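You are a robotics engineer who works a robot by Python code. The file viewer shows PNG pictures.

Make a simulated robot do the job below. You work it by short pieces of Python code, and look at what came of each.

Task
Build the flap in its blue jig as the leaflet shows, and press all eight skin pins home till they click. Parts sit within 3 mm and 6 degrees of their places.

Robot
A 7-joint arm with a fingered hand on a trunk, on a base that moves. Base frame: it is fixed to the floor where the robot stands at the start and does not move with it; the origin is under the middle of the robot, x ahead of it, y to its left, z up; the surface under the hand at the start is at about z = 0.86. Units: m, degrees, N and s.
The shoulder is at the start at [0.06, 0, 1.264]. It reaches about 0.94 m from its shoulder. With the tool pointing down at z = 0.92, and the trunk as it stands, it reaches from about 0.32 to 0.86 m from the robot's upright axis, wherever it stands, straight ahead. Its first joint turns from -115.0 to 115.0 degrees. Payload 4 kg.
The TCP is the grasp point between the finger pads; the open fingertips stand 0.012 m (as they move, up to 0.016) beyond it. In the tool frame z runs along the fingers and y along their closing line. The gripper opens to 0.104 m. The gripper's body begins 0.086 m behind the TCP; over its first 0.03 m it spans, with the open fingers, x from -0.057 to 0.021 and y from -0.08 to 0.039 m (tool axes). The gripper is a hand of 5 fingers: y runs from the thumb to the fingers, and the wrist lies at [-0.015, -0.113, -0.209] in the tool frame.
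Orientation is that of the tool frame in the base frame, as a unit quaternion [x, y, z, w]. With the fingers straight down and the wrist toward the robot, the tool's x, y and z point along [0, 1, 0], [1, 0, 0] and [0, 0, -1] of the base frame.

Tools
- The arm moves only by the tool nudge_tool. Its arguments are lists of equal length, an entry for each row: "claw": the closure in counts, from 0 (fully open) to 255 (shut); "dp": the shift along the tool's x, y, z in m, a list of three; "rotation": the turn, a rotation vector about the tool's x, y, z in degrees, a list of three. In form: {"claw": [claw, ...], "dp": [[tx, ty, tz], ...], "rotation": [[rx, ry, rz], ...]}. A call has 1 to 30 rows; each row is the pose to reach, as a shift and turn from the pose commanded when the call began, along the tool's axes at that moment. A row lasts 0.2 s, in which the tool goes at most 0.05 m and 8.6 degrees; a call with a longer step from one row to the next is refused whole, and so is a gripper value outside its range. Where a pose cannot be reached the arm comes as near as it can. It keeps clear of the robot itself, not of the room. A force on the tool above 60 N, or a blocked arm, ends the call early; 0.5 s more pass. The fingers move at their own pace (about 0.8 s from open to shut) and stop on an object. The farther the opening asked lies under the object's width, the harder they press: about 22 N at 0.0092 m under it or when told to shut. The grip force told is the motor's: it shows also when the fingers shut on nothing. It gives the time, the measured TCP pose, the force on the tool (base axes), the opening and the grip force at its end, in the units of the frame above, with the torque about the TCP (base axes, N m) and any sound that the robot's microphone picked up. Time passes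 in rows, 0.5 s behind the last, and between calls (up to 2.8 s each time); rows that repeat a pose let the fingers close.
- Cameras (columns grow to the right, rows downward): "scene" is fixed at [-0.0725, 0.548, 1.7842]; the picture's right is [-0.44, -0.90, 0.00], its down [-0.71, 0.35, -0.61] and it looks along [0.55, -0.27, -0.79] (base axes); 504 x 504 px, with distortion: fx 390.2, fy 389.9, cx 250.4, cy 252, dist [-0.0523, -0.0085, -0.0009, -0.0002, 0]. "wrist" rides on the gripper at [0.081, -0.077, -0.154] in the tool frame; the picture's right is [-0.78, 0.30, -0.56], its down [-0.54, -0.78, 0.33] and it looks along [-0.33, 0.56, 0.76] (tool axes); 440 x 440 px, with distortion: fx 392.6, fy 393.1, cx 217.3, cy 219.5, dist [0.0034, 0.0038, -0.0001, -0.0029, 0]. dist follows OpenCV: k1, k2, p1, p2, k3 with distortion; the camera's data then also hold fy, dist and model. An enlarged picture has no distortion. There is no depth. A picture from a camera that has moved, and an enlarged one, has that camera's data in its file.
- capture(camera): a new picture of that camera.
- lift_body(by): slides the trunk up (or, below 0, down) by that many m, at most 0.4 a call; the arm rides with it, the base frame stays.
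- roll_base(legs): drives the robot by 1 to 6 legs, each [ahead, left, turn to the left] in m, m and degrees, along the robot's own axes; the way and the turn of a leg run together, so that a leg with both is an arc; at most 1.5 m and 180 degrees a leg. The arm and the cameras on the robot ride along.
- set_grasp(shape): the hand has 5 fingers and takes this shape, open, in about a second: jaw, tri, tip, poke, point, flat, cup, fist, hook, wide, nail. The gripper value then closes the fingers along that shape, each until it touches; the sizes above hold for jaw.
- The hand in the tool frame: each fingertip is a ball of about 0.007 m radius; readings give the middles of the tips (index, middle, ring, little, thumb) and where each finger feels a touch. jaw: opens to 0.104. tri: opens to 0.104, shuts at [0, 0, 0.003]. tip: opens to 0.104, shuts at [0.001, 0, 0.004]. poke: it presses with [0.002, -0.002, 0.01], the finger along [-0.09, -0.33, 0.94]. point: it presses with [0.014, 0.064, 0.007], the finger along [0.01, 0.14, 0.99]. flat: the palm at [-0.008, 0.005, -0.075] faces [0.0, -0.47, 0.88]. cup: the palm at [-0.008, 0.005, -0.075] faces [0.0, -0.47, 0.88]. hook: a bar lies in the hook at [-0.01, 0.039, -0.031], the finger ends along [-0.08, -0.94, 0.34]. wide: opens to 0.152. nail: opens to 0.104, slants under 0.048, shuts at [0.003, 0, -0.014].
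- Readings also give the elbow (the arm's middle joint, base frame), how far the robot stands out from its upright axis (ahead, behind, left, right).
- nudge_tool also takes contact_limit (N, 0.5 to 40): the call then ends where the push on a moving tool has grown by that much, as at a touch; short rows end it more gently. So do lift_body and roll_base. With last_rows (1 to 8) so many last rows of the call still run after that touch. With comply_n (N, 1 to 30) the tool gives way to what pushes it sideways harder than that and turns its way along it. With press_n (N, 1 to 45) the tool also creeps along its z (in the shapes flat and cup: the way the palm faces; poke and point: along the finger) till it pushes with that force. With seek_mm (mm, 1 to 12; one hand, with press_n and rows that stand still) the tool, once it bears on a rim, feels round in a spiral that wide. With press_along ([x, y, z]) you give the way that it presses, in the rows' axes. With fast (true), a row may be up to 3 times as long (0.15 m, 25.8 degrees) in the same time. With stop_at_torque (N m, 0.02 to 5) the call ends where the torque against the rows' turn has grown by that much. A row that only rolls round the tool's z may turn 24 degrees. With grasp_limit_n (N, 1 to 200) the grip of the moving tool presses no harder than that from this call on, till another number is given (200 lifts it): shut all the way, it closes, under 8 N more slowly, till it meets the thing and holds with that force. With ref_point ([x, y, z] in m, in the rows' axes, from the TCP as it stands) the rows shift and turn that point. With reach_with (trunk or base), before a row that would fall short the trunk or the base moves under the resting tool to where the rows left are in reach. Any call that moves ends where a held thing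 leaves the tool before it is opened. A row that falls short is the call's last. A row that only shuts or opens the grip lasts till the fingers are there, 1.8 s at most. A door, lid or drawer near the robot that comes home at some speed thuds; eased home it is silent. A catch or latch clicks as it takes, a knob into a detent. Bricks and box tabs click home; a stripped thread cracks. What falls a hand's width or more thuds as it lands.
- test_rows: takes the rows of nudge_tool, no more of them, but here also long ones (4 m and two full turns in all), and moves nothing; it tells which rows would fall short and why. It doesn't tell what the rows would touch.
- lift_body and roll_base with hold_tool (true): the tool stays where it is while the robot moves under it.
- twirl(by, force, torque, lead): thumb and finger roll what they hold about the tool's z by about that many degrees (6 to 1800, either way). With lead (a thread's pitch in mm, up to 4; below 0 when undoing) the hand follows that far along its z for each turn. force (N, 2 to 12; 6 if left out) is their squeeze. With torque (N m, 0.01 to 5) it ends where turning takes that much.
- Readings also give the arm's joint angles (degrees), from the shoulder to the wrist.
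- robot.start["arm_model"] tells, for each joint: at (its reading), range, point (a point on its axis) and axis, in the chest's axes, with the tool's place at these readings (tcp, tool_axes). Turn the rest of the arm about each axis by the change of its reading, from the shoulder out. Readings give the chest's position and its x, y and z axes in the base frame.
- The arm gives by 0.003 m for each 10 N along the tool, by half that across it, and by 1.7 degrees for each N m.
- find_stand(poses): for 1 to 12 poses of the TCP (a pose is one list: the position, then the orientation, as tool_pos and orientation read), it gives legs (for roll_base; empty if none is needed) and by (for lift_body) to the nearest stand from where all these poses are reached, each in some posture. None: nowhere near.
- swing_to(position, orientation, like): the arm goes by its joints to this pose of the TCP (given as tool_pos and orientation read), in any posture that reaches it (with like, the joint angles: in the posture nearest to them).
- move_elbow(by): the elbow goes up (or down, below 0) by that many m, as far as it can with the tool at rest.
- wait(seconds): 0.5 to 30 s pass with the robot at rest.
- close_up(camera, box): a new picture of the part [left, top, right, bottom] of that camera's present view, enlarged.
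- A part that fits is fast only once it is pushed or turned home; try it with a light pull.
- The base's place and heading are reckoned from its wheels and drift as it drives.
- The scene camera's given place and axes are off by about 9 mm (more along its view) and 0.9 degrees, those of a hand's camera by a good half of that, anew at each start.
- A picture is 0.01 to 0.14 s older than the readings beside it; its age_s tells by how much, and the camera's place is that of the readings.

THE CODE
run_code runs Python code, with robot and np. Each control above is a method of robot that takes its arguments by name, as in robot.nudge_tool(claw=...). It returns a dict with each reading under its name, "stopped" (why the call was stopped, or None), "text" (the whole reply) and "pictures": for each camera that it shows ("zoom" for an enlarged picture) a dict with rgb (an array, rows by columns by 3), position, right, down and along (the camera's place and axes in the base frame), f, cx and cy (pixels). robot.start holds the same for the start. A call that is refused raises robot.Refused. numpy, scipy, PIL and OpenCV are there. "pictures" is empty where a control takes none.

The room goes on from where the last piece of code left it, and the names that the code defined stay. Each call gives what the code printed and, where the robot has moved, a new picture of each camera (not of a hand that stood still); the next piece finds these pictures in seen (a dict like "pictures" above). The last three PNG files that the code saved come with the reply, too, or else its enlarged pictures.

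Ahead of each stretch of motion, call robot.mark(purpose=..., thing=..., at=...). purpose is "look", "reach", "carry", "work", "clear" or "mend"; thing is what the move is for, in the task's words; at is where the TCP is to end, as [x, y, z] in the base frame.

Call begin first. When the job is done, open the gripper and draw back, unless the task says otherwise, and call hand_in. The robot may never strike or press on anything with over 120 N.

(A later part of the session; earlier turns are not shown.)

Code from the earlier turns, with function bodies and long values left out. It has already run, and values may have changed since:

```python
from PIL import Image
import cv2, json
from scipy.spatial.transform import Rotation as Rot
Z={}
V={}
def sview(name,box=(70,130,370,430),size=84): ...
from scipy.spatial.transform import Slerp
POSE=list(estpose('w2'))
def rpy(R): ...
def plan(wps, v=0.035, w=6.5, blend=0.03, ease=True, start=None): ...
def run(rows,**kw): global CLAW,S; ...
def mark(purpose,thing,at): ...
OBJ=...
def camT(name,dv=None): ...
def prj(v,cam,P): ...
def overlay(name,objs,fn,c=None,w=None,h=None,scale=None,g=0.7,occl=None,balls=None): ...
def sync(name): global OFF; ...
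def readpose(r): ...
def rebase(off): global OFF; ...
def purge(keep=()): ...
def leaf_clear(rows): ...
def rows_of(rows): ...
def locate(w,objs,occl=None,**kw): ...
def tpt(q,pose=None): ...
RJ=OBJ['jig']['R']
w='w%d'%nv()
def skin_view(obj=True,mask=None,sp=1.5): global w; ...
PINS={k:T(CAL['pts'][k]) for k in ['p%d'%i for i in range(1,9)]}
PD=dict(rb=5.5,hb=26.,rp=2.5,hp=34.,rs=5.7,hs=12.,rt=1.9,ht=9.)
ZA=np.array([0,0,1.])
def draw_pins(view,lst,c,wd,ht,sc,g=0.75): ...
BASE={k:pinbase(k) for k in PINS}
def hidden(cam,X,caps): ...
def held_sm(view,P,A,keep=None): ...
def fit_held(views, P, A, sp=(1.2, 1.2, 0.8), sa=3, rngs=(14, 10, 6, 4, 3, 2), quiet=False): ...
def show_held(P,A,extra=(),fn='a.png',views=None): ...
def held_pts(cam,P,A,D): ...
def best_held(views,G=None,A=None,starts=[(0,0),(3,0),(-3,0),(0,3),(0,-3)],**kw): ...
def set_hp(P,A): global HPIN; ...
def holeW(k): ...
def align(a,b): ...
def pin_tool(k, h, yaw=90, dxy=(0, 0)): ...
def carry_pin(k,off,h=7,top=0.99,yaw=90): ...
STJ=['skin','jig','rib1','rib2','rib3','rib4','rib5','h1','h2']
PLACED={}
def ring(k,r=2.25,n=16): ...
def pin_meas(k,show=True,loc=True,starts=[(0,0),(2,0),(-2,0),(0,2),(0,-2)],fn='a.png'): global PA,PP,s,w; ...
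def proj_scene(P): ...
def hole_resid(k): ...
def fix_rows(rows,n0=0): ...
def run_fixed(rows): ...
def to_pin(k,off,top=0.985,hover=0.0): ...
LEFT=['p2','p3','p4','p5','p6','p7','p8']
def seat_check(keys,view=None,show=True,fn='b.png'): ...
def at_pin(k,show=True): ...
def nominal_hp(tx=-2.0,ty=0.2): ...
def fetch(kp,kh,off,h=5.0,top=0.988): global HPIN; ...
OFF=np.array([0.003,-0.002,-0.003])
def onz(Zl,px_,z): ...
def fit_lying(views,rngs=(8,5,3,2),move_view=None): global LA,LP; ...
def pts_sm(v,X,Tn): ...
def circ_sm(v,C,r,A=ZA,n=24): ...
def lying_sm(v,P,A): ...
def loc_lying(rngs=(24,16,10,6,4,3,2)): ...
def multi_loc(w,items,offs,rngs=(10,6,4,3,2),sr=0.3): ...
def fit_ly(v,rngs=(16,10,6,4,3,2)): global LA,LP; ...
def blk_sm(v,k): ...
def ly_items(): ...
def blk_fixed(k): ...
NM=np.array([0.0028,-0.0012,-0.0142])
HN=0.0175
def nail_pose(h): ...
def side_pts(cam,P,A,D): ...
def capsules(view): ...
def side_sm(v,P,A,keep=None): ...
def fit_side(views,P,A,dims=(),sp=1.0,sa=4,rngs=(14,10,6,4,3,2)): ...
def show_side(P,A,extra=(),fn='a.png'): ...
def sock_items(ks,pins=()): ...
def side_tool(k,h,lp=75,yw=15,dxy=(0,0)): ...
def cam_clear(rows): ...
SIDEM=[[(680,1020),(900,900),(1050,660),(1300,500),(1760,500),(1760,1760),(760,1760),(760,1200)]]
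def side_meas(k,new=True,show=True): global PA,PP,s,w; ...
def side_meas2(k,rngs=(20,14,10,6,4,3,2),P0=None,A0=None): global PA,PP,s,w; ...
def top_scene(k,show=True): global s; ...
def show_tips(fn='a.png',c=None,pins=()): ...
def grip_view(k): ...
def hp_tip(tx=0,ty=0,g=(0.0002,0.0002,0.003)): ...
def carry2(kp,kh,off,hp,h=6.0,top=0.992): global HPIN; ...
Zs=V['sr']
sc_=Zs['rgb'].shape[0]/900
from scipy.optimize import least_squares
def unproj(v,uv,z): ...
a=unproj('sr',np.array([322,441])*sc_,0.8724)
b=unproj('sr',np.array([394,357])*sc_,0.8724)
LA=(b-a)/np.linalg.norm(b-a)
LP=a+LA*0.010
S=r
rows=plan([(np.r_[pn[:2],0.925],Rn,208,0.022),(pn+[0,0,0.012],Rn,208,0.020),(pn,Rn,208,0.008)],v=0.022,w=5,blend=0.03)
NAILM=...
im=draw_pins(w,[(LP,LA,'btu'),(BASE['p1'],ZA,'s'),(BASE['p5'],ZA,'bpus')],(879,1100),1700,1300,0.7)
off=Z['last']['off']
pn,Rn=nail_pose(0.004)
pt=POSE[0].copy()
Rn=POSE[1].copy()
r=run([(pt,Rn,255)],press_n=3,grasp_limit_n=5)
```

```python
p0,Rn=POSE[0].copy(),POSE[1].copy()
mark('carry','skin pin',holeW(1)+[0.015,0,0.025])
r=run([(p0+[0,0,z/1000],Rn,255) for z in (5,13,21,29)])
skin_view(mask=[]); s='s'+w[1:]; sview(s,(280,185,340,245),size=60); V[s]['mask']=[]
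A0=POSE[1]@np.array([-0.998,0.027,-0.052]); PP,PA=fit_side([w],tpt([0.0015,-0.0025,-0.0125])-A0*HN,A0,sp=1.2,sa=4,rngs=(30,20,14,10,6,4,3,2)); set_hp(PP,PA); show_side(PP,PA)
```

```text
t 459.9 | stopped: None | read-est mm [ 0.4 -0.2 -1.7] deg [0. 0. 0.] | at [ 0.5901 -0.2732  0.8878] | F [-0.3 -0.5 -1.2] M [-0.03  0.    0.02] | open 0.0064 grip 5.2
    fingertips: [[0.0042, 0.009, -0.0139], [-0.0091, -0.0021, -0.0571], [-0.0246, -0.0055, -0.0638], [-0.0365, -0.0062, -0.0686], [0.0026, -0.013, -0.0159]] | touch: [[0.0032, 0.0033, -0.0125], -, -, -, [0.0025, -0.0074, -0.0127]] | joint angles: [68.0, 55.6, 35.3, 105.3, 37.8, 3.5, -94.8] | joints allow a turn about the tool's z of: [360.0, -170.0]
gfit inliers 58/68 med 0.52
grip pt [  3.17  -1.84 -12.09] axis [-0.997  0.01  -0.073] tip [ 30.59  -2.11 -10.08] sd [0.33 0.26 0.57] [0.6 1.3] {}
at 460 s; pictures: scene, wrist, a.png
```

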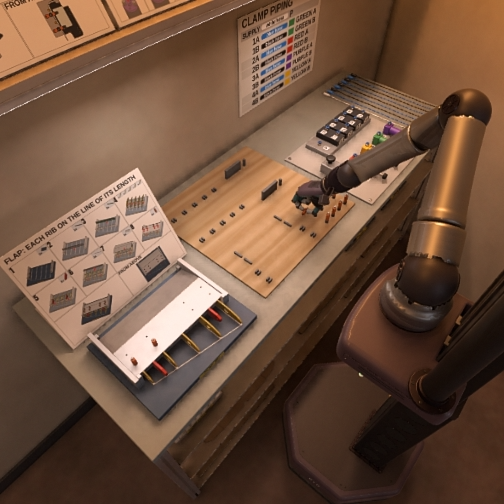

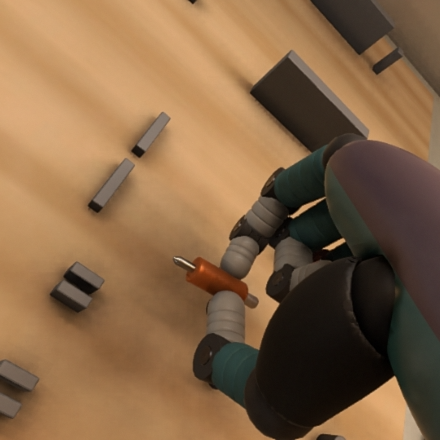

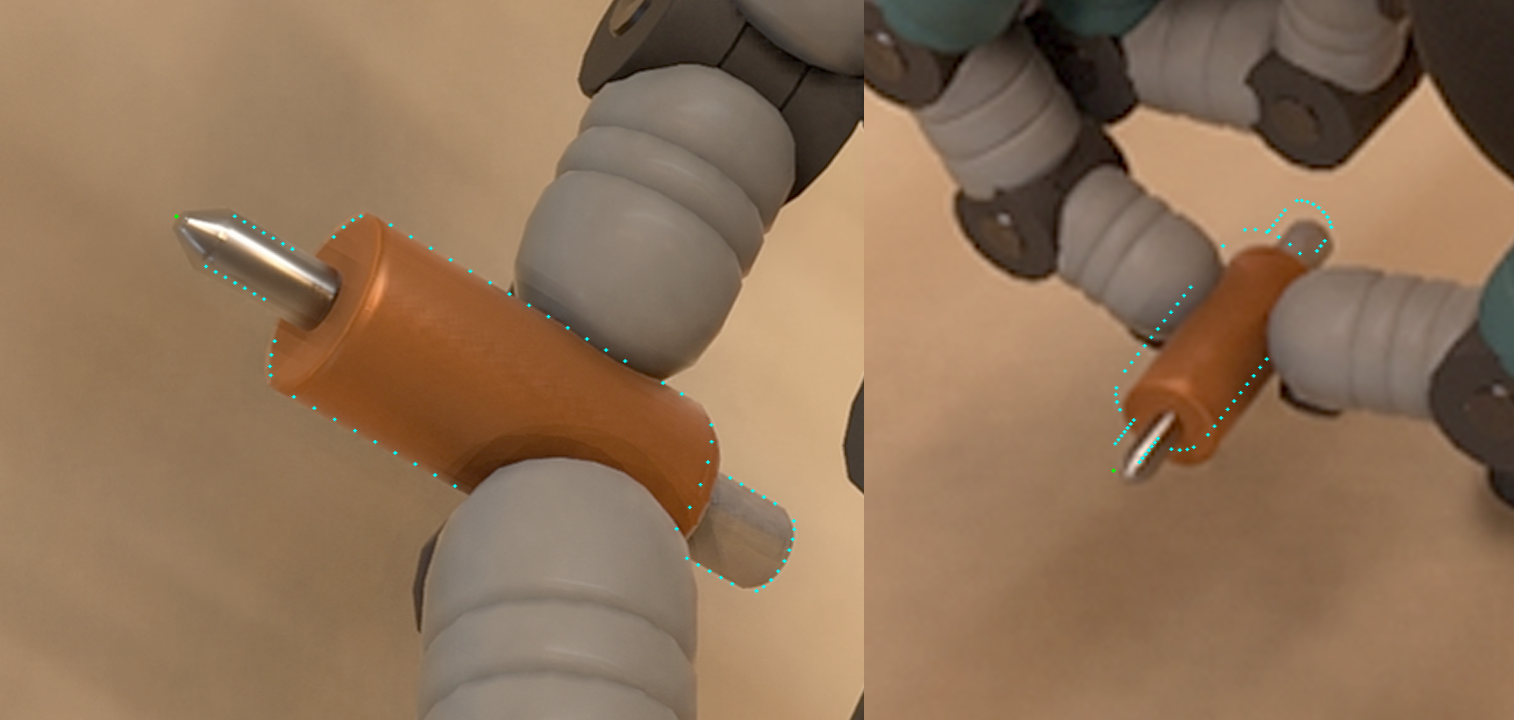

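```python
G_=np.array([0.0034,-0.0022,-0.0125]); HPIN=(G_-HPIN[1]*HN,HPIN[1])
rebase(np.array([-0.0015,0.0015,-0.0008])); p0,R1=POSE[0].copy(),POSE[1].copy()
ph,Rh=side_tool(1,8); sl_=Slerp([0,1],Rot.from_matrix(np.array([R1,Rh]))); print(p0,ph,np.linalg.norm(rpy(Rh@R1.T)))
rows=plan([(p0+[0,0.004,0.045],sl_(0.01).as_matrix(),255,0.022),(np.r_[p0[0]+0.002,p0[1]+0.06,0.975],sl_(0.08).as_matrix(),255,0.035),(np.r_[ph[0]-0.002,ph[1]-0.05,0.995],sl_(0.96).as_matrix(),255,0.04),(ph+[0,0,0.016],Rh,255,0.028),(ph,Rh,255,0.010)],v=0.04,w=7,blend=0.03)
print(len(rows),leaf_clear(rows),cam_clear(rows),[cam_clear([x]) for x in rows]); print([np.round(x[0],3).tolist() for x in rows])
print(robot.test_rows(**rows_of(rows))['text'][:400])
print(cam_clear([(side_tool(1,-10)[0]-[0.005,0,0.004],Rh,0)]))
```

```text
[ 0.586  -0.2709  0.8899] [0.613  0.2355 0.9529] 98.57554433782332
22 0.156 0.035 [0.126, 0.146, 0.164, 0.187, 0.192, 0.197, 0.212, 0.2, 0.187, 0.174, 0.161, 0.149, 0.136, 0.122, 0.11, 0.099, 0.088, 0.074, 0.058, 0.046, 0.038, 0.035]
[[0.586, -0.27, 0.901], [0.586, -0.268, 0.922], [0.586, -0.256, 0.942], [0.587, -0.229, 0.962], [0.589, -0.2, 0.976], [0.59, -0.169, 0.977], [0.592, -0.138, 0.979], [0.594, -0.107, 0.98], [0.596, -0.076, 0.982], [0.598, -0.045, 0.983], [0.599, -0.014, 0.985], [0.601, 0.017, 0.987], [0.603, 0.048, 0.988], [0.605, 0.079, 0.99], [0.607, 0.11, 0.991], [0.608, 0.141, 0.993], [0.61, 0.172, 0.994], [0.612, 0.199, 0.988], [0.613, 0.223, 0.975], [0.613, 0.235, 0.964], [0.613, 0.235, 0.956], [0.613, 0.235, 0.953]]
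every row is in reach
fingertips at the last pose, as now bent (base frame): [[0.44, 0.482, 0.95], [0.404, 0.465, 0.974], [0.402, 0.461, 0.991], [0.401, 0.46, 1.004], [0.443, 0.46, 0.952]]
0.015
at 460 s; pictures: scene, wrist
```

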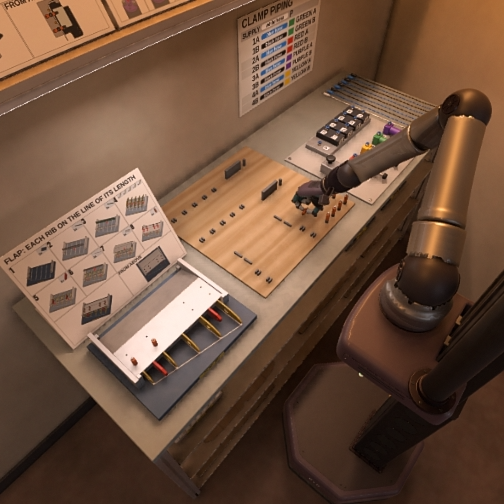

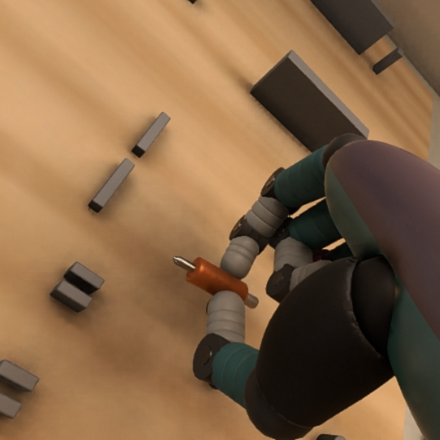

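```python
mark('carry','skin pin',ph)
r=run_fixed(rows)
SIDE_O=['skin','jig','silver','rib2','rib4','rib5','h2']
print([k for k in OBJ] if 'OBJ' in globals() else None, STJ)
```

```text
landing error removed mm [ 1.7  0.3 -3.1]
t 465.4 | stopped: None | read-est mm [ 1.8 -0.9 -3.7] deg [-0.15  0.36 -0.15] | at [0.6113 0.2352 0.956 ] | F [-0.3 -0.7 -0.9] M [ 0.03 -0.01 -0.01] | open 0.0063 grip 5.3
    fingertips: [[0.0042, 0.009, -0.0139], [-0.0091, -0.0021, -0.0571], [-0.0246, -0.0055, -0.0638], [-0.0365, -0.0062, -0.0686], [0.0026, -0.013, -0.0159]] | touch: [[0.0047, 0.0033, -0.0134], -, -, -, [0.0031, -0.0066, -0.0133]] | joint angles: [3.4, 74.8, 45.7, 120.9, -0.1, -83.1, -125.3] | joints allow a turn about the tool's z of: [70.0, -50.0]
   lands read-est [ 0.  -1.2 -0.6]
['silver', 'green', 'jig', 'rib1', 'rib2', 'rib3', 'rib4', 'rib5', 'h1', 'h2', 'str1', 'str2', 'skin', 'bA', 'bB'] ['skin', 'jig', 'rib1', 'rib2', 'rib3', 'rib4', 'rib5', 'h1', 'h2']
at 465 s; pictures: scene, wrist
```

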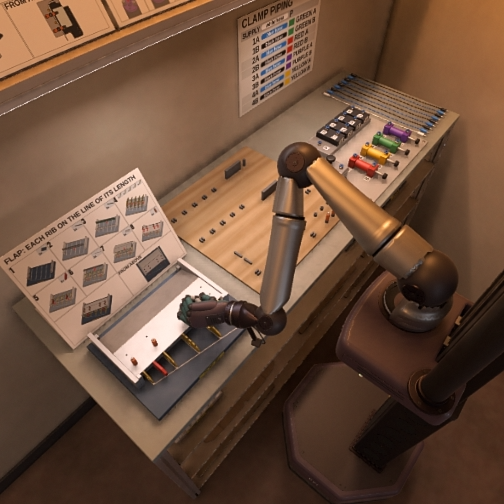

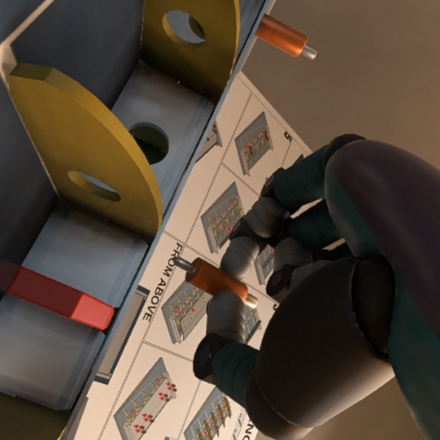

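```python
ALLO=['skin','jig','silver','rib1','rib2','rib3','rib4','rib5','h1','h2']
def side_meas3(k,rngs=(20,14,10,6,4,3,2),P0=None,A0=None,ov=False,sp=2):
    global w,s,PP,PA
    POSE[:]=[readpose(S)[0],POSE[1]]; skin_view(mask=SIDEM); s='s'+w[1:]; cs=proj_scene(holeW(k)+[0,0,0.02]); sview(s,(int(cs[0])-30,int(cs[1])-30,int(cs[0])+30,int(cs[1])+30),size=60); V[s]['mask']=[]
    locate(w,ALLO,sp=sp,sr=0.35,occl=['green']); sync(w); V[w]['mask']=[]
    PP,PA=fit_side([w],tpt(HPIN[0]) if P0 is None else P0,POSE[1]@HPIN[1] if A0 is None else A0,sp=0.8,sa=3,rngs=rngs); set_hp(PP,PA)
    e=RJ.T@(PP-PA*PD['ht']/1000-holeW(k))*1000; print('tip rel hole',e.round(2),'tilt',np.degrees(RJ.T@PA)[:2].round(1),'OFF',OFF.round(4))
    show_side(PP,PA,[ring(k)])
    im=draw_pins(s,[(PP,PA,'bpu')],holeW(k)+[0.005,0,0.025],160,140,5); off=Z['last']['off']
    for kk in range(8):
        for p in prj(V[s],camT(s),ring(kk))[0]*5+off: cv2.circle(im,tuple(np.round(p*16).astype(int).tolist()),18,(255,0,255),-1,cv2.LINE_AA,4)
    Image.fromarray(im).save('c.png')
    if ov:
        im=overlay(w,ALLO,None,(700,880),1400,1760,0.6,g=0.65); off=Z['last']['off']
        for q in PLACED.values():
            for p in side_sm(w,q,RJ[:,2],np.ones(len(side_pts(camT(w),q,RJ[:,2],PD)[0]),bool))['uv']*0.6+off: cv2.circle(im,tuple(np.round(np.clip(p,-9999,9999)*16).astype(int).tolist()),16,(0,255,255),-1,cv2.LINE_AA,4)
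        Image.fromarray(im).save('b.png')
    purge([w,s]); return e
e=side_meas3(1,ov=True)
```

```text
w176/skin 565/604 0.36  w176/jig 83/138 1.01  w176/silver 358/470 0.56  w176/rib1 36/37 0.41  w176/rib2 161/297 0.80  w176/rib4 10/25 1.17  w176/rib5 124/184 0.62  w176/h2 78/135 0.55
w176 corr [-3.6  1.3  0.4] [0.55 0.05 0.29] sd [0.06 0.06 0.02]
 score 0.83 tool vs plan mm [-2.31  0.4   0.88] deg [0.44 0.38 0.15]
gfit inliers 57/67 med 0.44
grip pt [  3.71  -2.31 -12.43] axis [-0.997  0.018 -0.066] tip [ 31.13  -2.81 -10.62] sd [0.56 0.11 0.12] [0.4 1.2] {}
tip rel hole [-2.73 -0.9   8.14] tilt [11.  -2.8] OFF [-0.0036  0.0013  0.0004]
at 465 s; pictures: a.png, c.png, b.png
```

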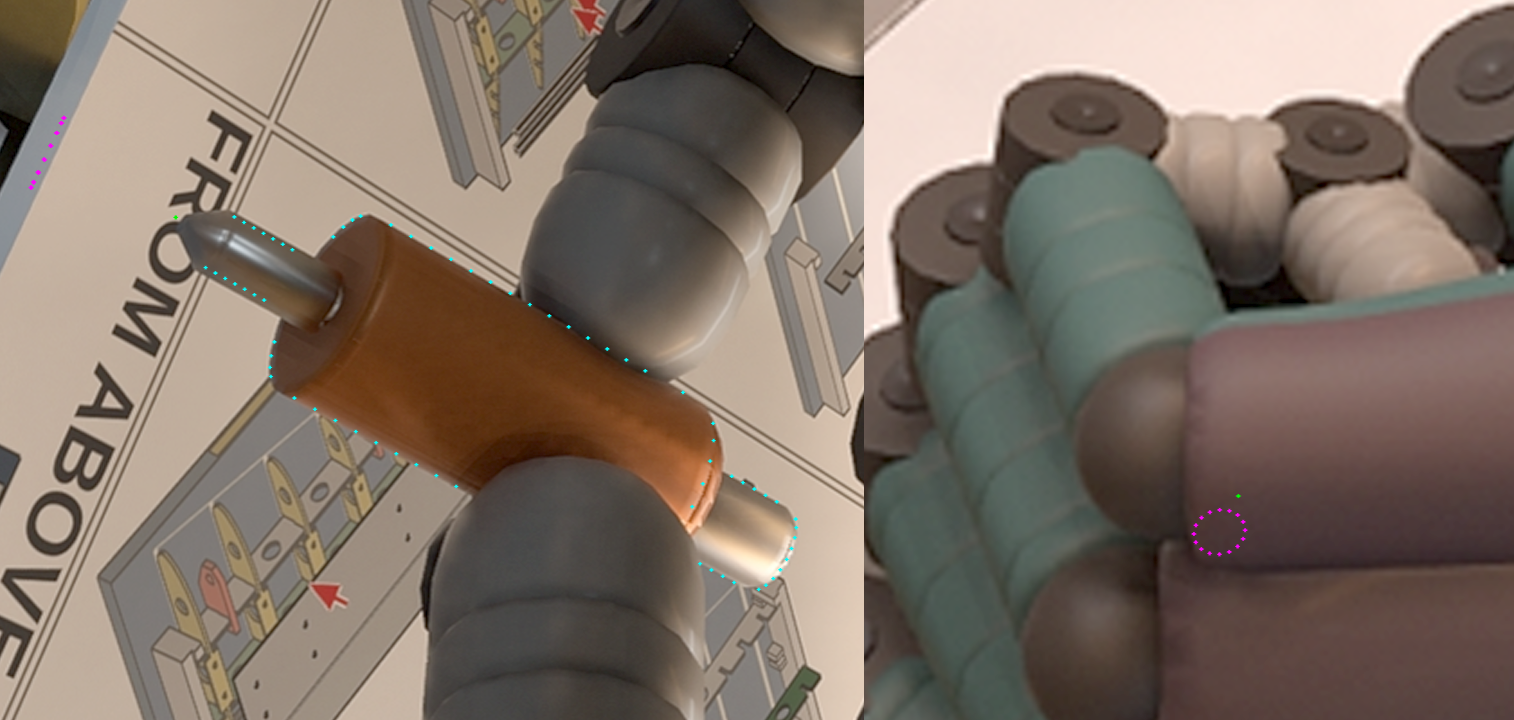

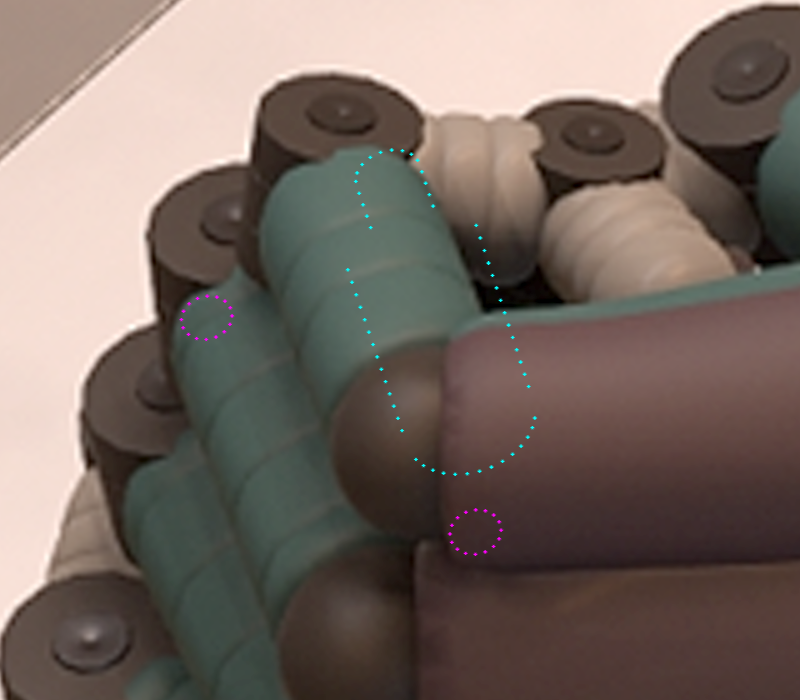

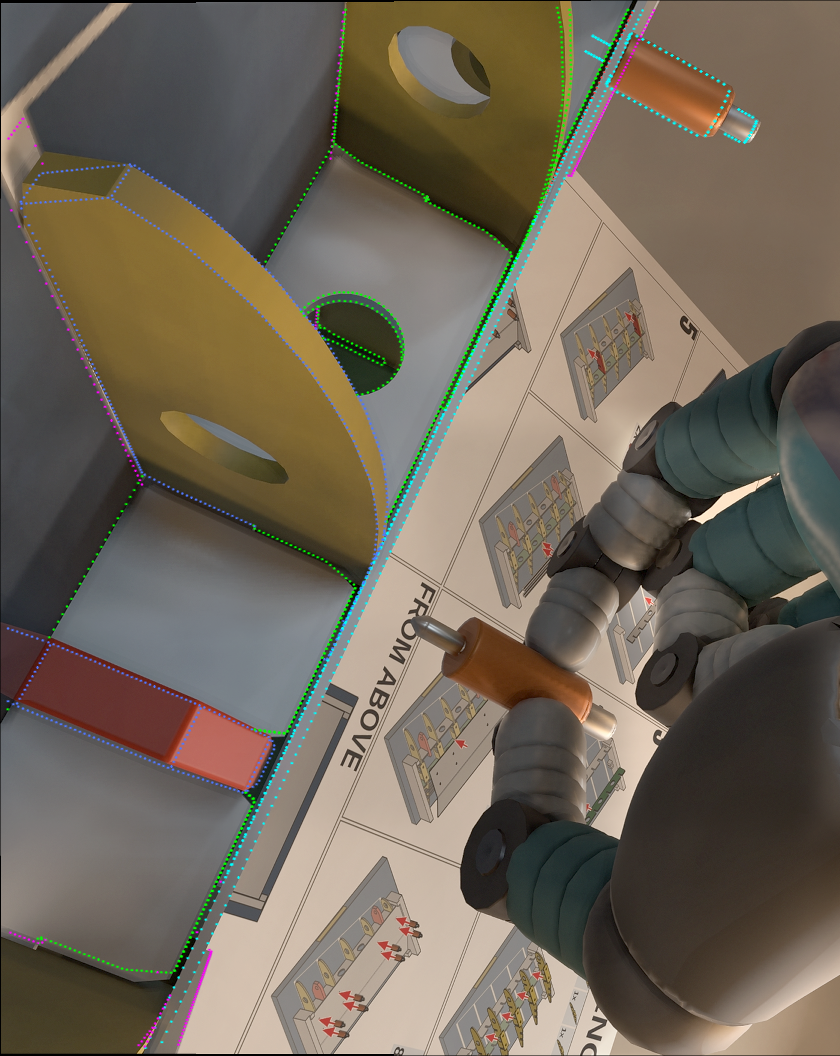

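```python
p_,R_=side_tool(1,0); ax=RJ.T@(R_@HPIN[1]); sl=ax[:2]/ax[2]; print(sl)
rows=[side_tool(1,h,dxy=e[:2]*(1-f)+sl*1.0*f)+(255,) for h,f in ((6.5,0.45),(4.3,0.85),(2.6,1),(1.8,1))]
r=run(rows)
e=side_meas3(1)
```

```text
[ 0.187  -0.0503]
t 466.5 | stopped: None | read-est mm [0.4 0.8 2.1] deg [-0.75 -0.16 -0.56] | at [0.6134 0.2355 0.947 ] | F [ 0.8  0.3 -0.1] M [ 0.03 -0.01  0.  ] | open 0.0063 grip 5.3
    fingertips: [[0.0042, 0.009, -0.0139], [-0.0091, -0.0021, -0.0571], [-0.0246, -0.0055, -0.0638], [-0.0365, -0.0062, -0.0686], [0.0026, -0.013, -0.0159]] | touch: [[0.0039, 0.0041, -0.013], -, -, -, [0.0031, -0.0067, -0.0131]] | joint angles: [2.9, 76.2, 45.5, 119.7, -0.7, -83.9, -125.9] | joints allow a turn about the tool's z of: [70.0, -50.0]
w177/skin 259/303 0.62  w177/jig 43/56 0.43  w177/silver 257/348 0.88  w177/rib1 9/16 1.13  w177/rib2 153/278 0.75  w177/rib4 18/24 1.18  w177/rib5 70/149 0.78  w177/h2 171/234 0.69
w177 corr [-3.9  0.5 -1.2] [0.58 0.39 0.5 ] sd [0.06 0.05 0.03]
 score 0.79 tool vs plan mm [-0.38 -0.38 -2.08] deg [-0.19  0.23 -0.08]
gfit inliers 51/63 med 0.41
grip pt [  3.75  -2.36 -12.54] axis [-0.997  0.019 -0.065] tip [ 31.18  -2.87 -10.75] sd [0.55 0.11 0.13] [0.4 1.2] {}
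tip rel hole [-0.09  0.28  1.86] tilt [10.8 -2.7] OFF [-0.0039  0.0005 -0.0012]
at 467 s; pictures: scene, wrist, a.png, c.png
```

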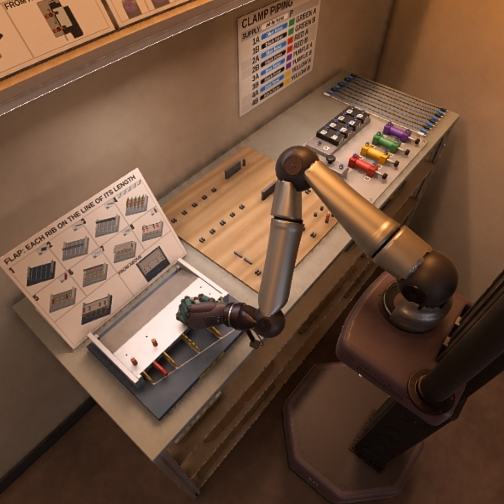

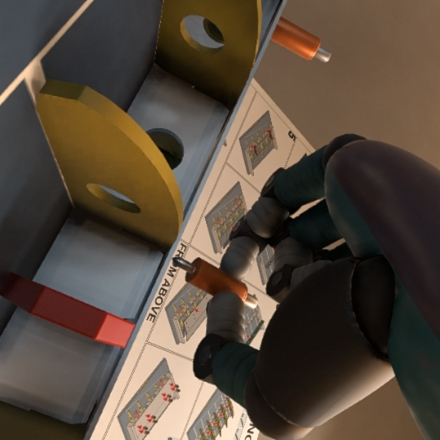

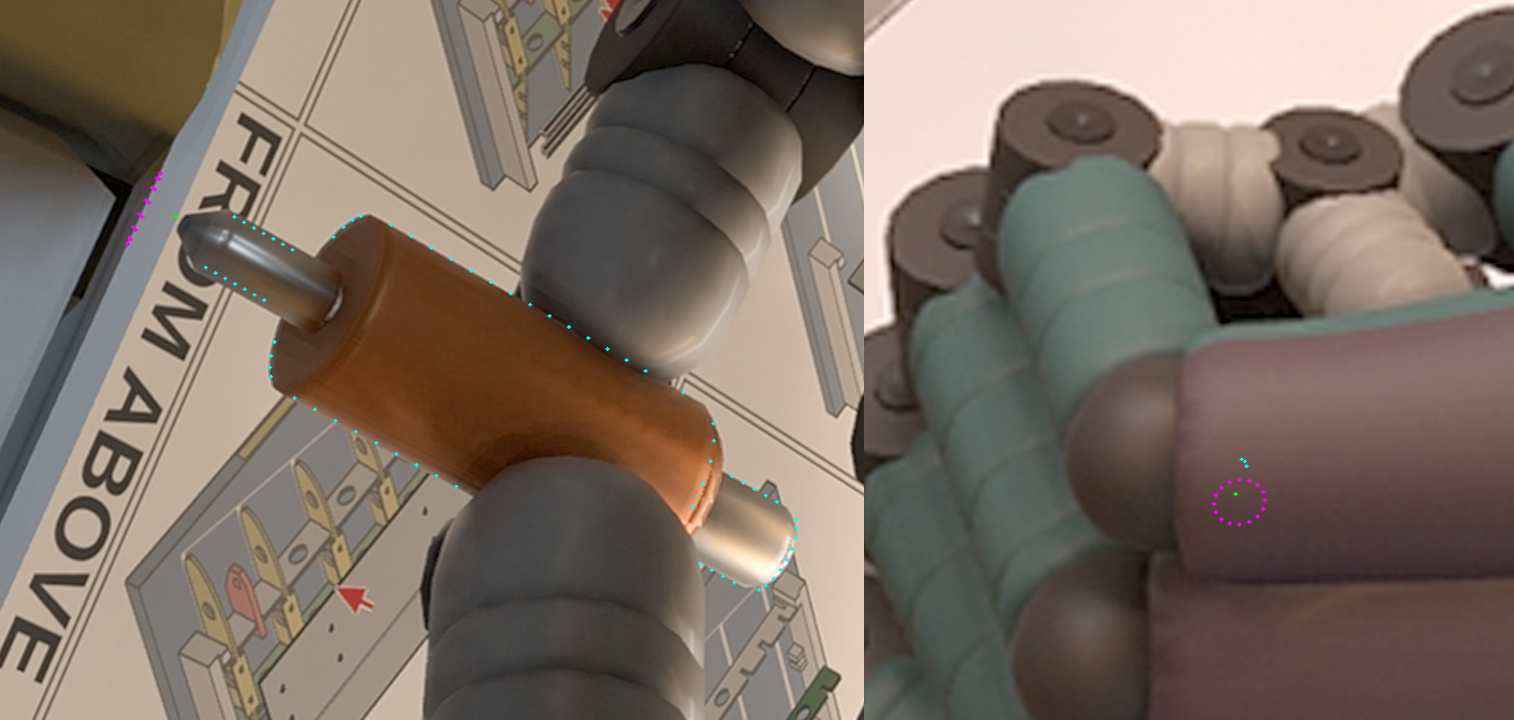

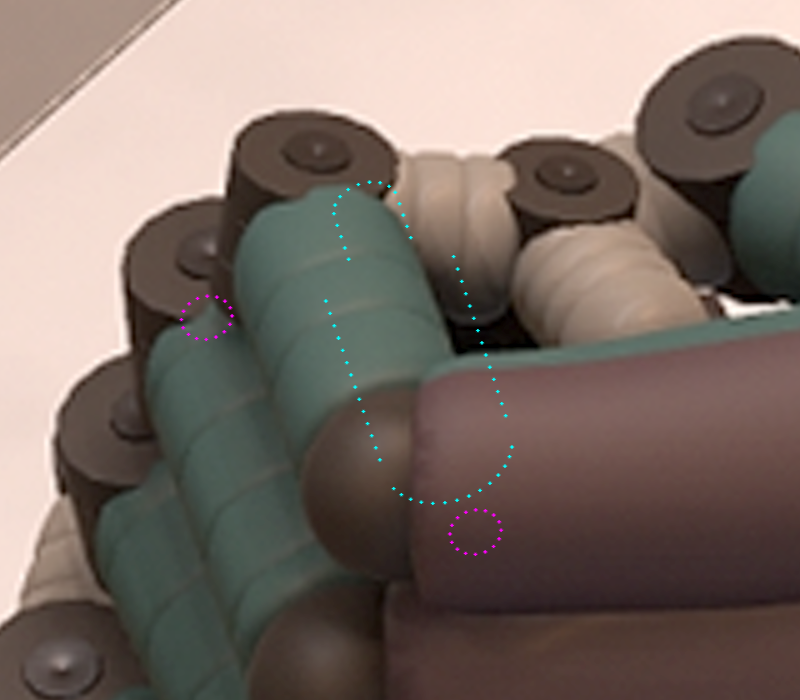

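```python
HP_=0.0185
g_t=HPIN[0]+HPIN[1]*HP_; print(g_t*1000)
p_,R_=side_tool(1,0); ax=RJ.T@(R_@HPIN[1]); sl=ax[:2]/ax[2]
rows=[side_tool(1,h,dxy=sl*(min(h,0)+1.0))+(255,) for h in (0.5,-1,-2.2,-3.2)]
R=rows[-1][1]; g0=RJ.T@(rows[-1][0]+R@g_t-holeW(1))*1000; print(g0)
for f,dz in ((0.25,0.0),(0.5,-0.2),(0.75,-0.5),(1.0,-1.1)):
    g=holeW(1)+RJ@np.r_[g0[:2]*(1-f),g0[2]+dz]/1000; rows.append((g-R@g_t,R,255))
mark('work','skin pin',rows[-1][0]-[0,0,0.006])
r=run(rows,contact_limit=3.5)
e=side_meas3(1,P0=holeW(1)+RJ[:,2]*0.006,A0=RJ[:,2],rngs=(30,20,14,10,6,4,3,2))
```

```text
[  2.7485  -2.343  -12.6036]
[ 4.8465 -1.303  24.7664]
t 469.0 | stopped: stopped in row 8: the force on the tool changed by as much as was asked; the commanded pose now lies on the row's line, as far along as the tool got | read-est mm [0. 0. 0.] deg [0. 0. 0.] | at [0.609  0.2348 0.9424] | F [0.4 0.8 1.9] M [-0.01  0.06  0.02] | open 0.0058 grip 5.6
    fingertips: [[0.0036, 0.008, -0.0142], [-0.0091, -0.0021, -0.0571], [-0.0246, -0.0055, -0.0638], [-0.0365, -0.0062, -0.0686], [0.0031, -0.0136, -0.0158]] | touch: [[0.0037, 0.0028, -0.0119], -, -, -, [0.0027, -0.0064, -0.0134]] | joint angles: [2.3, 77.2, 44.7, 119.6, -1.6, -85.2, -125.3] | joints allow a turn about the tool's z of: [60.0, -60.0] | stopped in row 8: the force on the tool changed by as much as was asked; the commanded pose now lies on the row's line, as far along as the tool got
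w178/skin 242/256 0.68  w178/jig 39/54 0.88  w178/silver 256/331 0.68  w178/rib1 12/14 0.74  w178/rib2 118/227 0.74  w178/rib4 25/31 0.65  w178/rib5 63/144 0.63  w178/h2 134/231 0.80
w178 corr [-4.3  1.2 -1. ] [0.67 0.18 0.36] sd [0.07 0.05 0.04]
 score 0.77 tool vs plan mm [-0.01  0.91 -0.99] deg [0.74 0.21 0.36]
gfit inliers 28/41 med 0.96
grip pt [  3.16  -2.08 -13.29] axis [-0.974  0.039 -0.222] tip [29.95 -3.15 -7.17] sd [0.58 0.12 0.16] [0.5 1.6] {}
tip rel hole [-0.67 -0.98 -3.65] tilt [1.8 0.5] OFF [-0.0043  0.0012 -0.001 ]
at 469 s; pictures: scene, wrist, a.png, c.png
```

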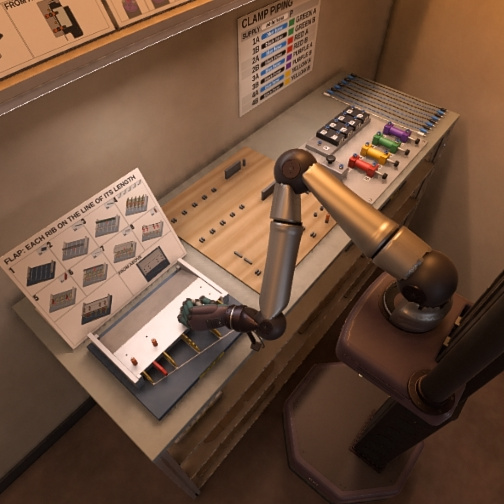

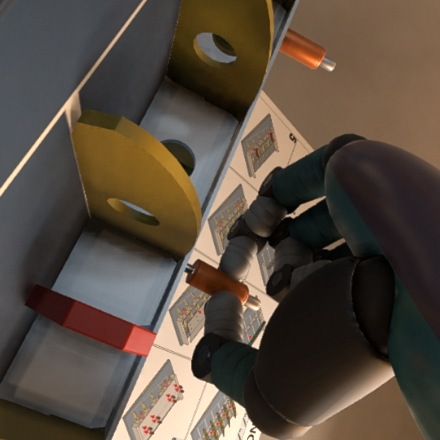

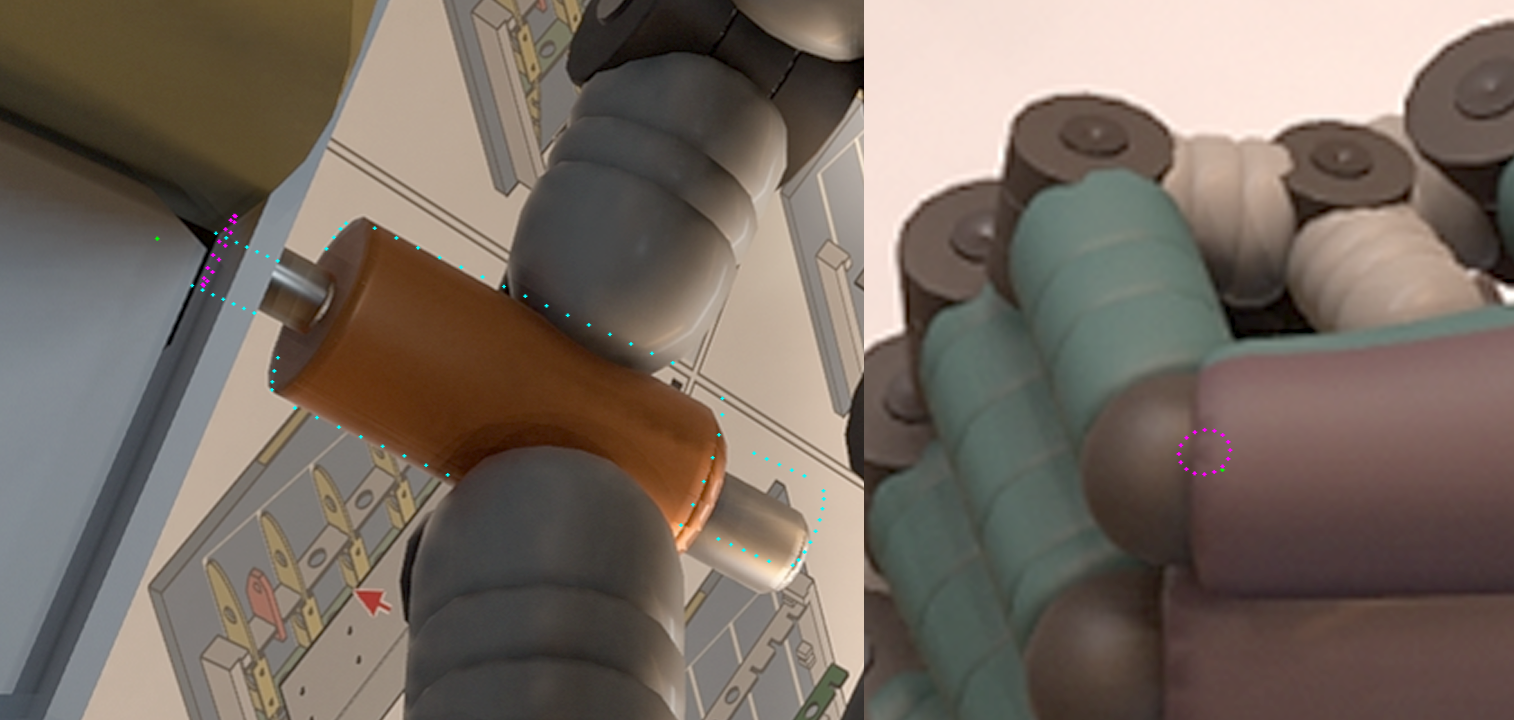

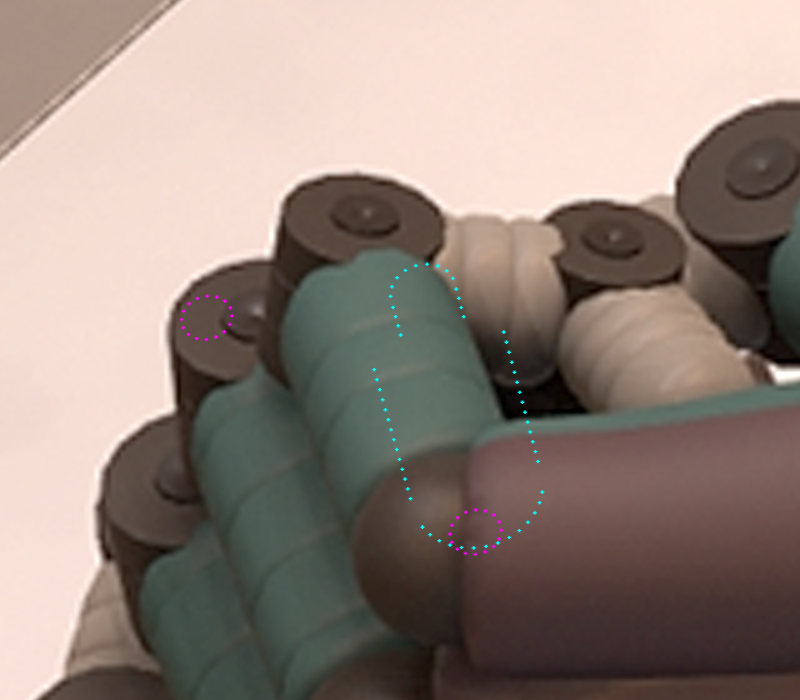

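```python
V[w]['mask']=[]
for tx,ty in ((1,-3.5),(-1,-3.5),(3,-3.5)):
    A0=RJ@np.array([np.radians(tx),np.radians(ty),1]); A0/=np.linalg.norm(A0)
    PP,PA=fit_side([w],holeW(1)+A0*0.0065,A0,sp=0.7,sa=3,rngs=(20,14,10,6,4,3,2))
    print((RJ.T@(PP-PA*0.01-holeW(1))*1000).round(2),np.degrees(RJ.T@PA)[:2].round(1), 'pinch',(RJ.T@(PP+PA*0.018-holeW(1))*1000).round(2))
print('pinch from hand',(RJ.T@(tpt(g_t)-holeW(1))*1000).round(2))
```

```text
gfit inliers 54/60 med 0.33
grip pt [  3.07  -2.85 -12.74] axis [-0.984 -0.022 -0.175] tip [30.13 -2.25 -7.92] sd [0.47 0.1  0.12] [0.5 1.3] {}
[-1.17  0.1  -3.63] [ 3.5 -3.6] pinch [ 0.56 -1.64 24.27]
gfit inliers 50/60 med 0.51
grip pt [  3.27  -3.07 -13.13] axis [-0.984 -0.023 -0.179] tip [30.32 -2.44 -8.22] sd [0.46 0.1  0.12] [0.5 1.3] {}
[-1.55  0.   -3.73] [ 3.3 -3.5] pinch [ 0.08 -1.73 24.16]
gfit inliers 55/58 med 0.53
grip pt [  2.85  -2.63 -12.34] axis [-0.984 -0.024 -0.178] tip [29.9  -1.98 -7.45] sd [0.5  0.1  0.14] [0.5 1.4] {}
[-0.61  0.22 -3.51] [ 3.4 -3.6] pinch [ 1.04 -1.54 24.38]
pinch from hand [ 0.86 -1.18 24.05]
at 469 s; pictures: none, as the robot has not moved
```

```python
p0,R1=POSE[0].copy(),POSE[1].copy()
rows=[(p0+RJ@np.array([-0.7*min(i/4,1),0.9*min(i/6,1),-dz])/1000,R1,255) for i,dz in enumerate((0,0.3,1,2,3,4,5,6,7,8,9,10))]
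print(cam_clear(rows))
r=run(rows,contact_limit=12,grasp_limit_n=22)
e=side_meas3(1,P0=holeW(1)+RJ[:,2]*0.0005,A0=RJ[:,2],rngs=(30,20,14,10,6,4,3,2))
```

```text
0.014
t 472.2 | stopped: stopped in row 12: the force on the tool changed by as much as was asked; the commanded pose now lies on the row's line, as far along as the tool got | read-est mm [0. 0. 0.] deg [0. 0. 0.] | at [0.609  0.2375 0.9378] | F [0.8 0.1 4.2] M [0.02 0.08 0.  ] | open 0.0041 grip 21.7
    fingertips: [[0.0051, 0.0086, -0.0136], [-0.0086, -0.0031, -0.0598], [-0.0251, -0.0037, -0.0647], [-0.0371, -0.0049, -0.071], [0.0024, -0.0119, -0.0148]] | touch: [[0.0037, 0.0039, -0.012], -, -, -, [0.0035, -0.0063, -0.0118]] | joint angles: [1.8, 77.7, 44.0, 119.1, -2.1, -85.6, -124.7] | joints allow a turn about the tool's z of: [60.0, -60.0] | stopped in row 12: the force on the tool changed by as much as was asked; the commanded pose now lies on the row's line, as far along as the tool got
w179/skin 207/230 0.56  w179/jig 37/60 0.81  w179/silver 198/308 0.70  w179/rib1 10/15 0.69  w179/rib2 110/204 0.97  w179/rib4 18/43 0.69  w179/rib5 63/149 0.37  w179/h2 132/233 0.78
w179 corr [-3.6 -0.4 -1.3] [0.6  0.35 0.45] sd [0.06 0.06 0.03]
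 score 0.75 tool vs plan mm [ 0.65 -1.14 -0.73] deg [0.64 0.29 0.39]
gfit inliers 49/59 med 0.57
grip pt [  2.86  -2.86 -14.09] axis [-0.979  0.013 -0.204] tip [29.77 -3.22 -8.48] sd [0.67 0.13 0.22] [0.4 1.2] {}
tip rel hole [-1.15 -0.04 -7.46] tilt [ 2.4 -1.3] OFF [-0.0036 -0.0004 -0.0013]
at 472 s; pictures: scene, wrist, a.png, c.png
```

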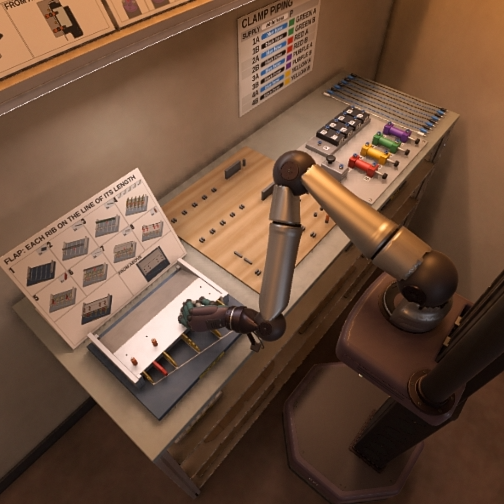

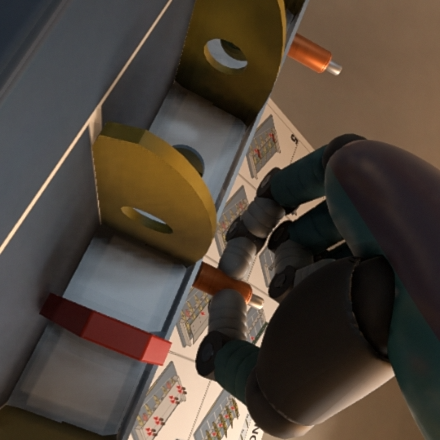

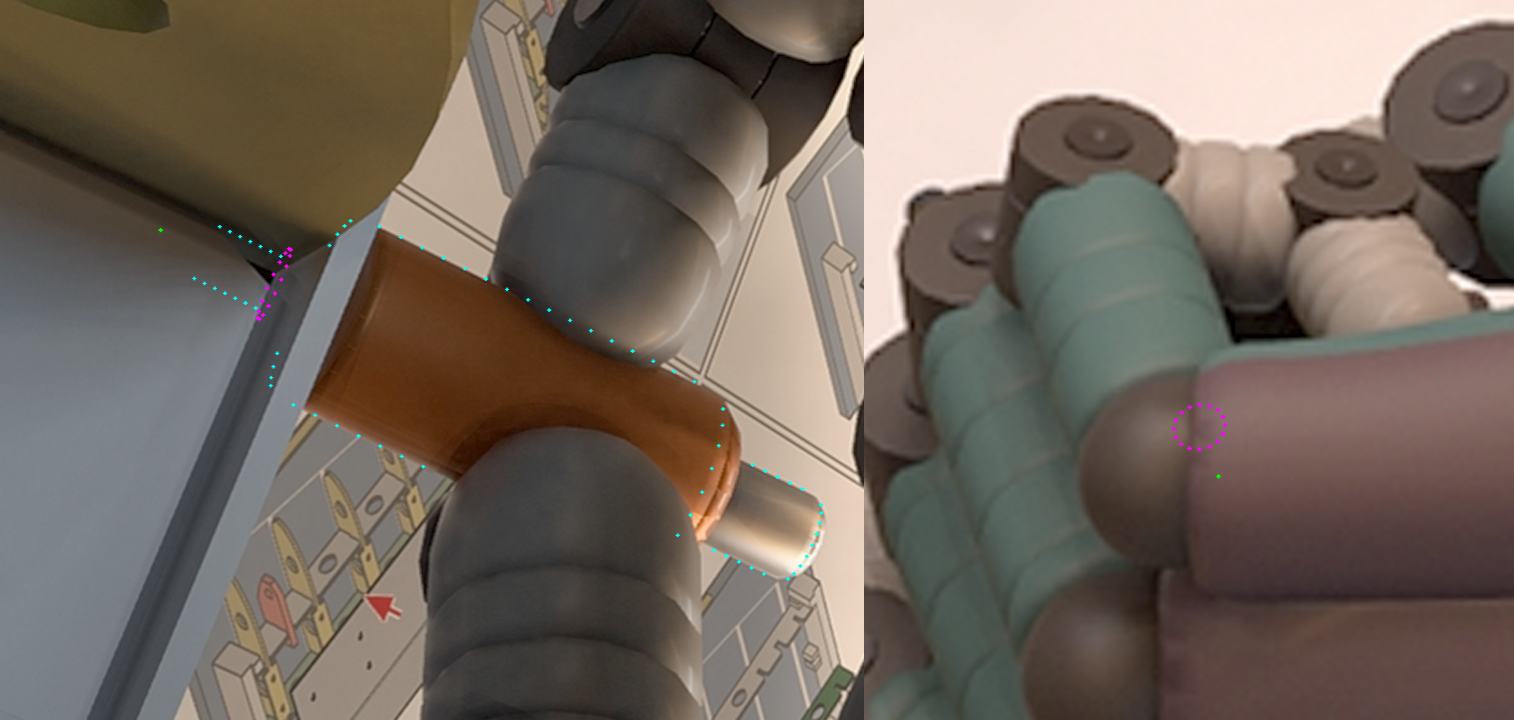

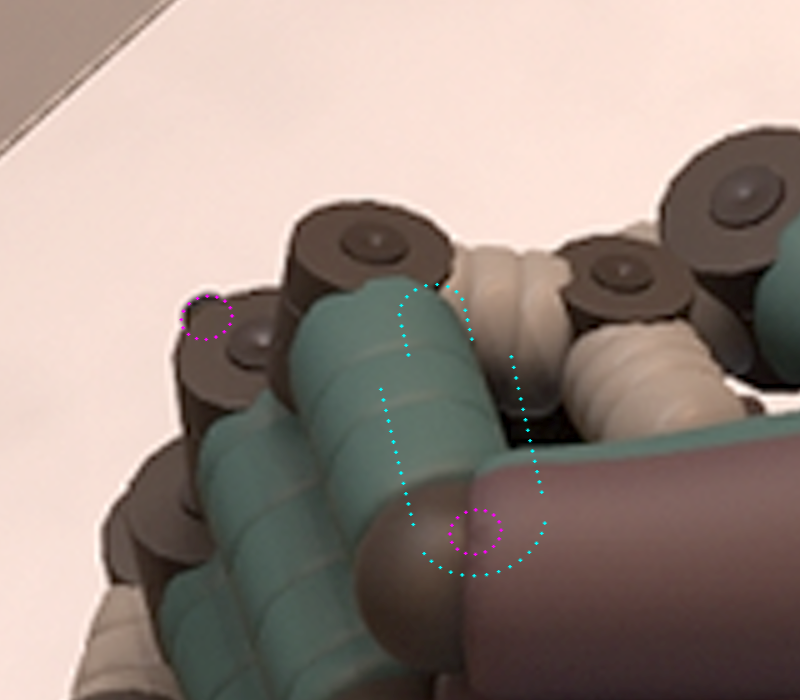

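```python
p0,R1=POSE[0].copy(),POSE[1].copy()
rows=[(p0+RJ@np.array([0,0.3*min(i/3,1),-dz])/1000,R1,255) for i,dz in enumerate((1.2,2.4,3.6,4.6,5.6,6.5,7.2))]
print(cam_clear(rows))
r=run(rows,contact_limit=18)
e=side_meas3(1,P0=holeW(1)+RJ[:,2]*0.0008,A0=RJ[:,2],rngs=(30,20,14,10,6,4,3,2))
```

```text
0.012
t 473.8 | stopped: None | read-est mm [-0.4 -2.2  3.5] deg [-0.49 -0.34 -0.41] | at [0.6096 0.2367 0.9299] | F [ 0.4  0.  11.4] M [ 0.01  0.15 -0.01] | open 0.0041 grip 21.7
    fingertips: [[0.0051, 0.0086, -0.0136], [-0.0086, -0.0031, -0.0598], [-0.0251, -0.0037, -0.0647], [-0.0371, -0.0049, -0.071], [0.0024, -0.0119, -0.0148]] | touch: [[0.0037, 0.0037, -0.0121], -, -, -, [0.0032, -0.0063, -0.0112]] | joint angles: [1.5, 78.3, 43.5, 118.6, -2.6, -85.8, -124.4] | joints allow a turn about the tool's z of: [60.0, -60.0] | heard: snap
w180/skin 193/215 0.66  w180/jig 46/66 1.01  w180/silver 177/283 0.85  w180/rib1 7/12 1.19  w180/rib2 98/186 0.90  w180/rib4 29/50 0.19  w180/rib5 74/151 0.30  w180/h2 149/233 0.62
w180 corr [-3.8  1.2 -0.2] [0.49 0.19 0.66] sd [0.06 0.06 0.04]
 score 0.73 tool vs plan mm [0.17 2.39 0.62] deg [ 0.06 -0.22  0.23]
gfit inliers 40/51 med 0.53
grip pt [  1.45  -2.59 -13.88] axis [-0.98   0.021 -0.196] tip [28.41 -3.16 -8.51] sd [0.69 0.14 0.24] [0.5 1.4] {}
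tip rel hole [-1.02  0.38 -9.32] tilt [ 2.8 -1.1] OFF [-0.0038  0.0012 -0.0002]
at 474 s; pictures: scene, wrist, a.png, c.png
```

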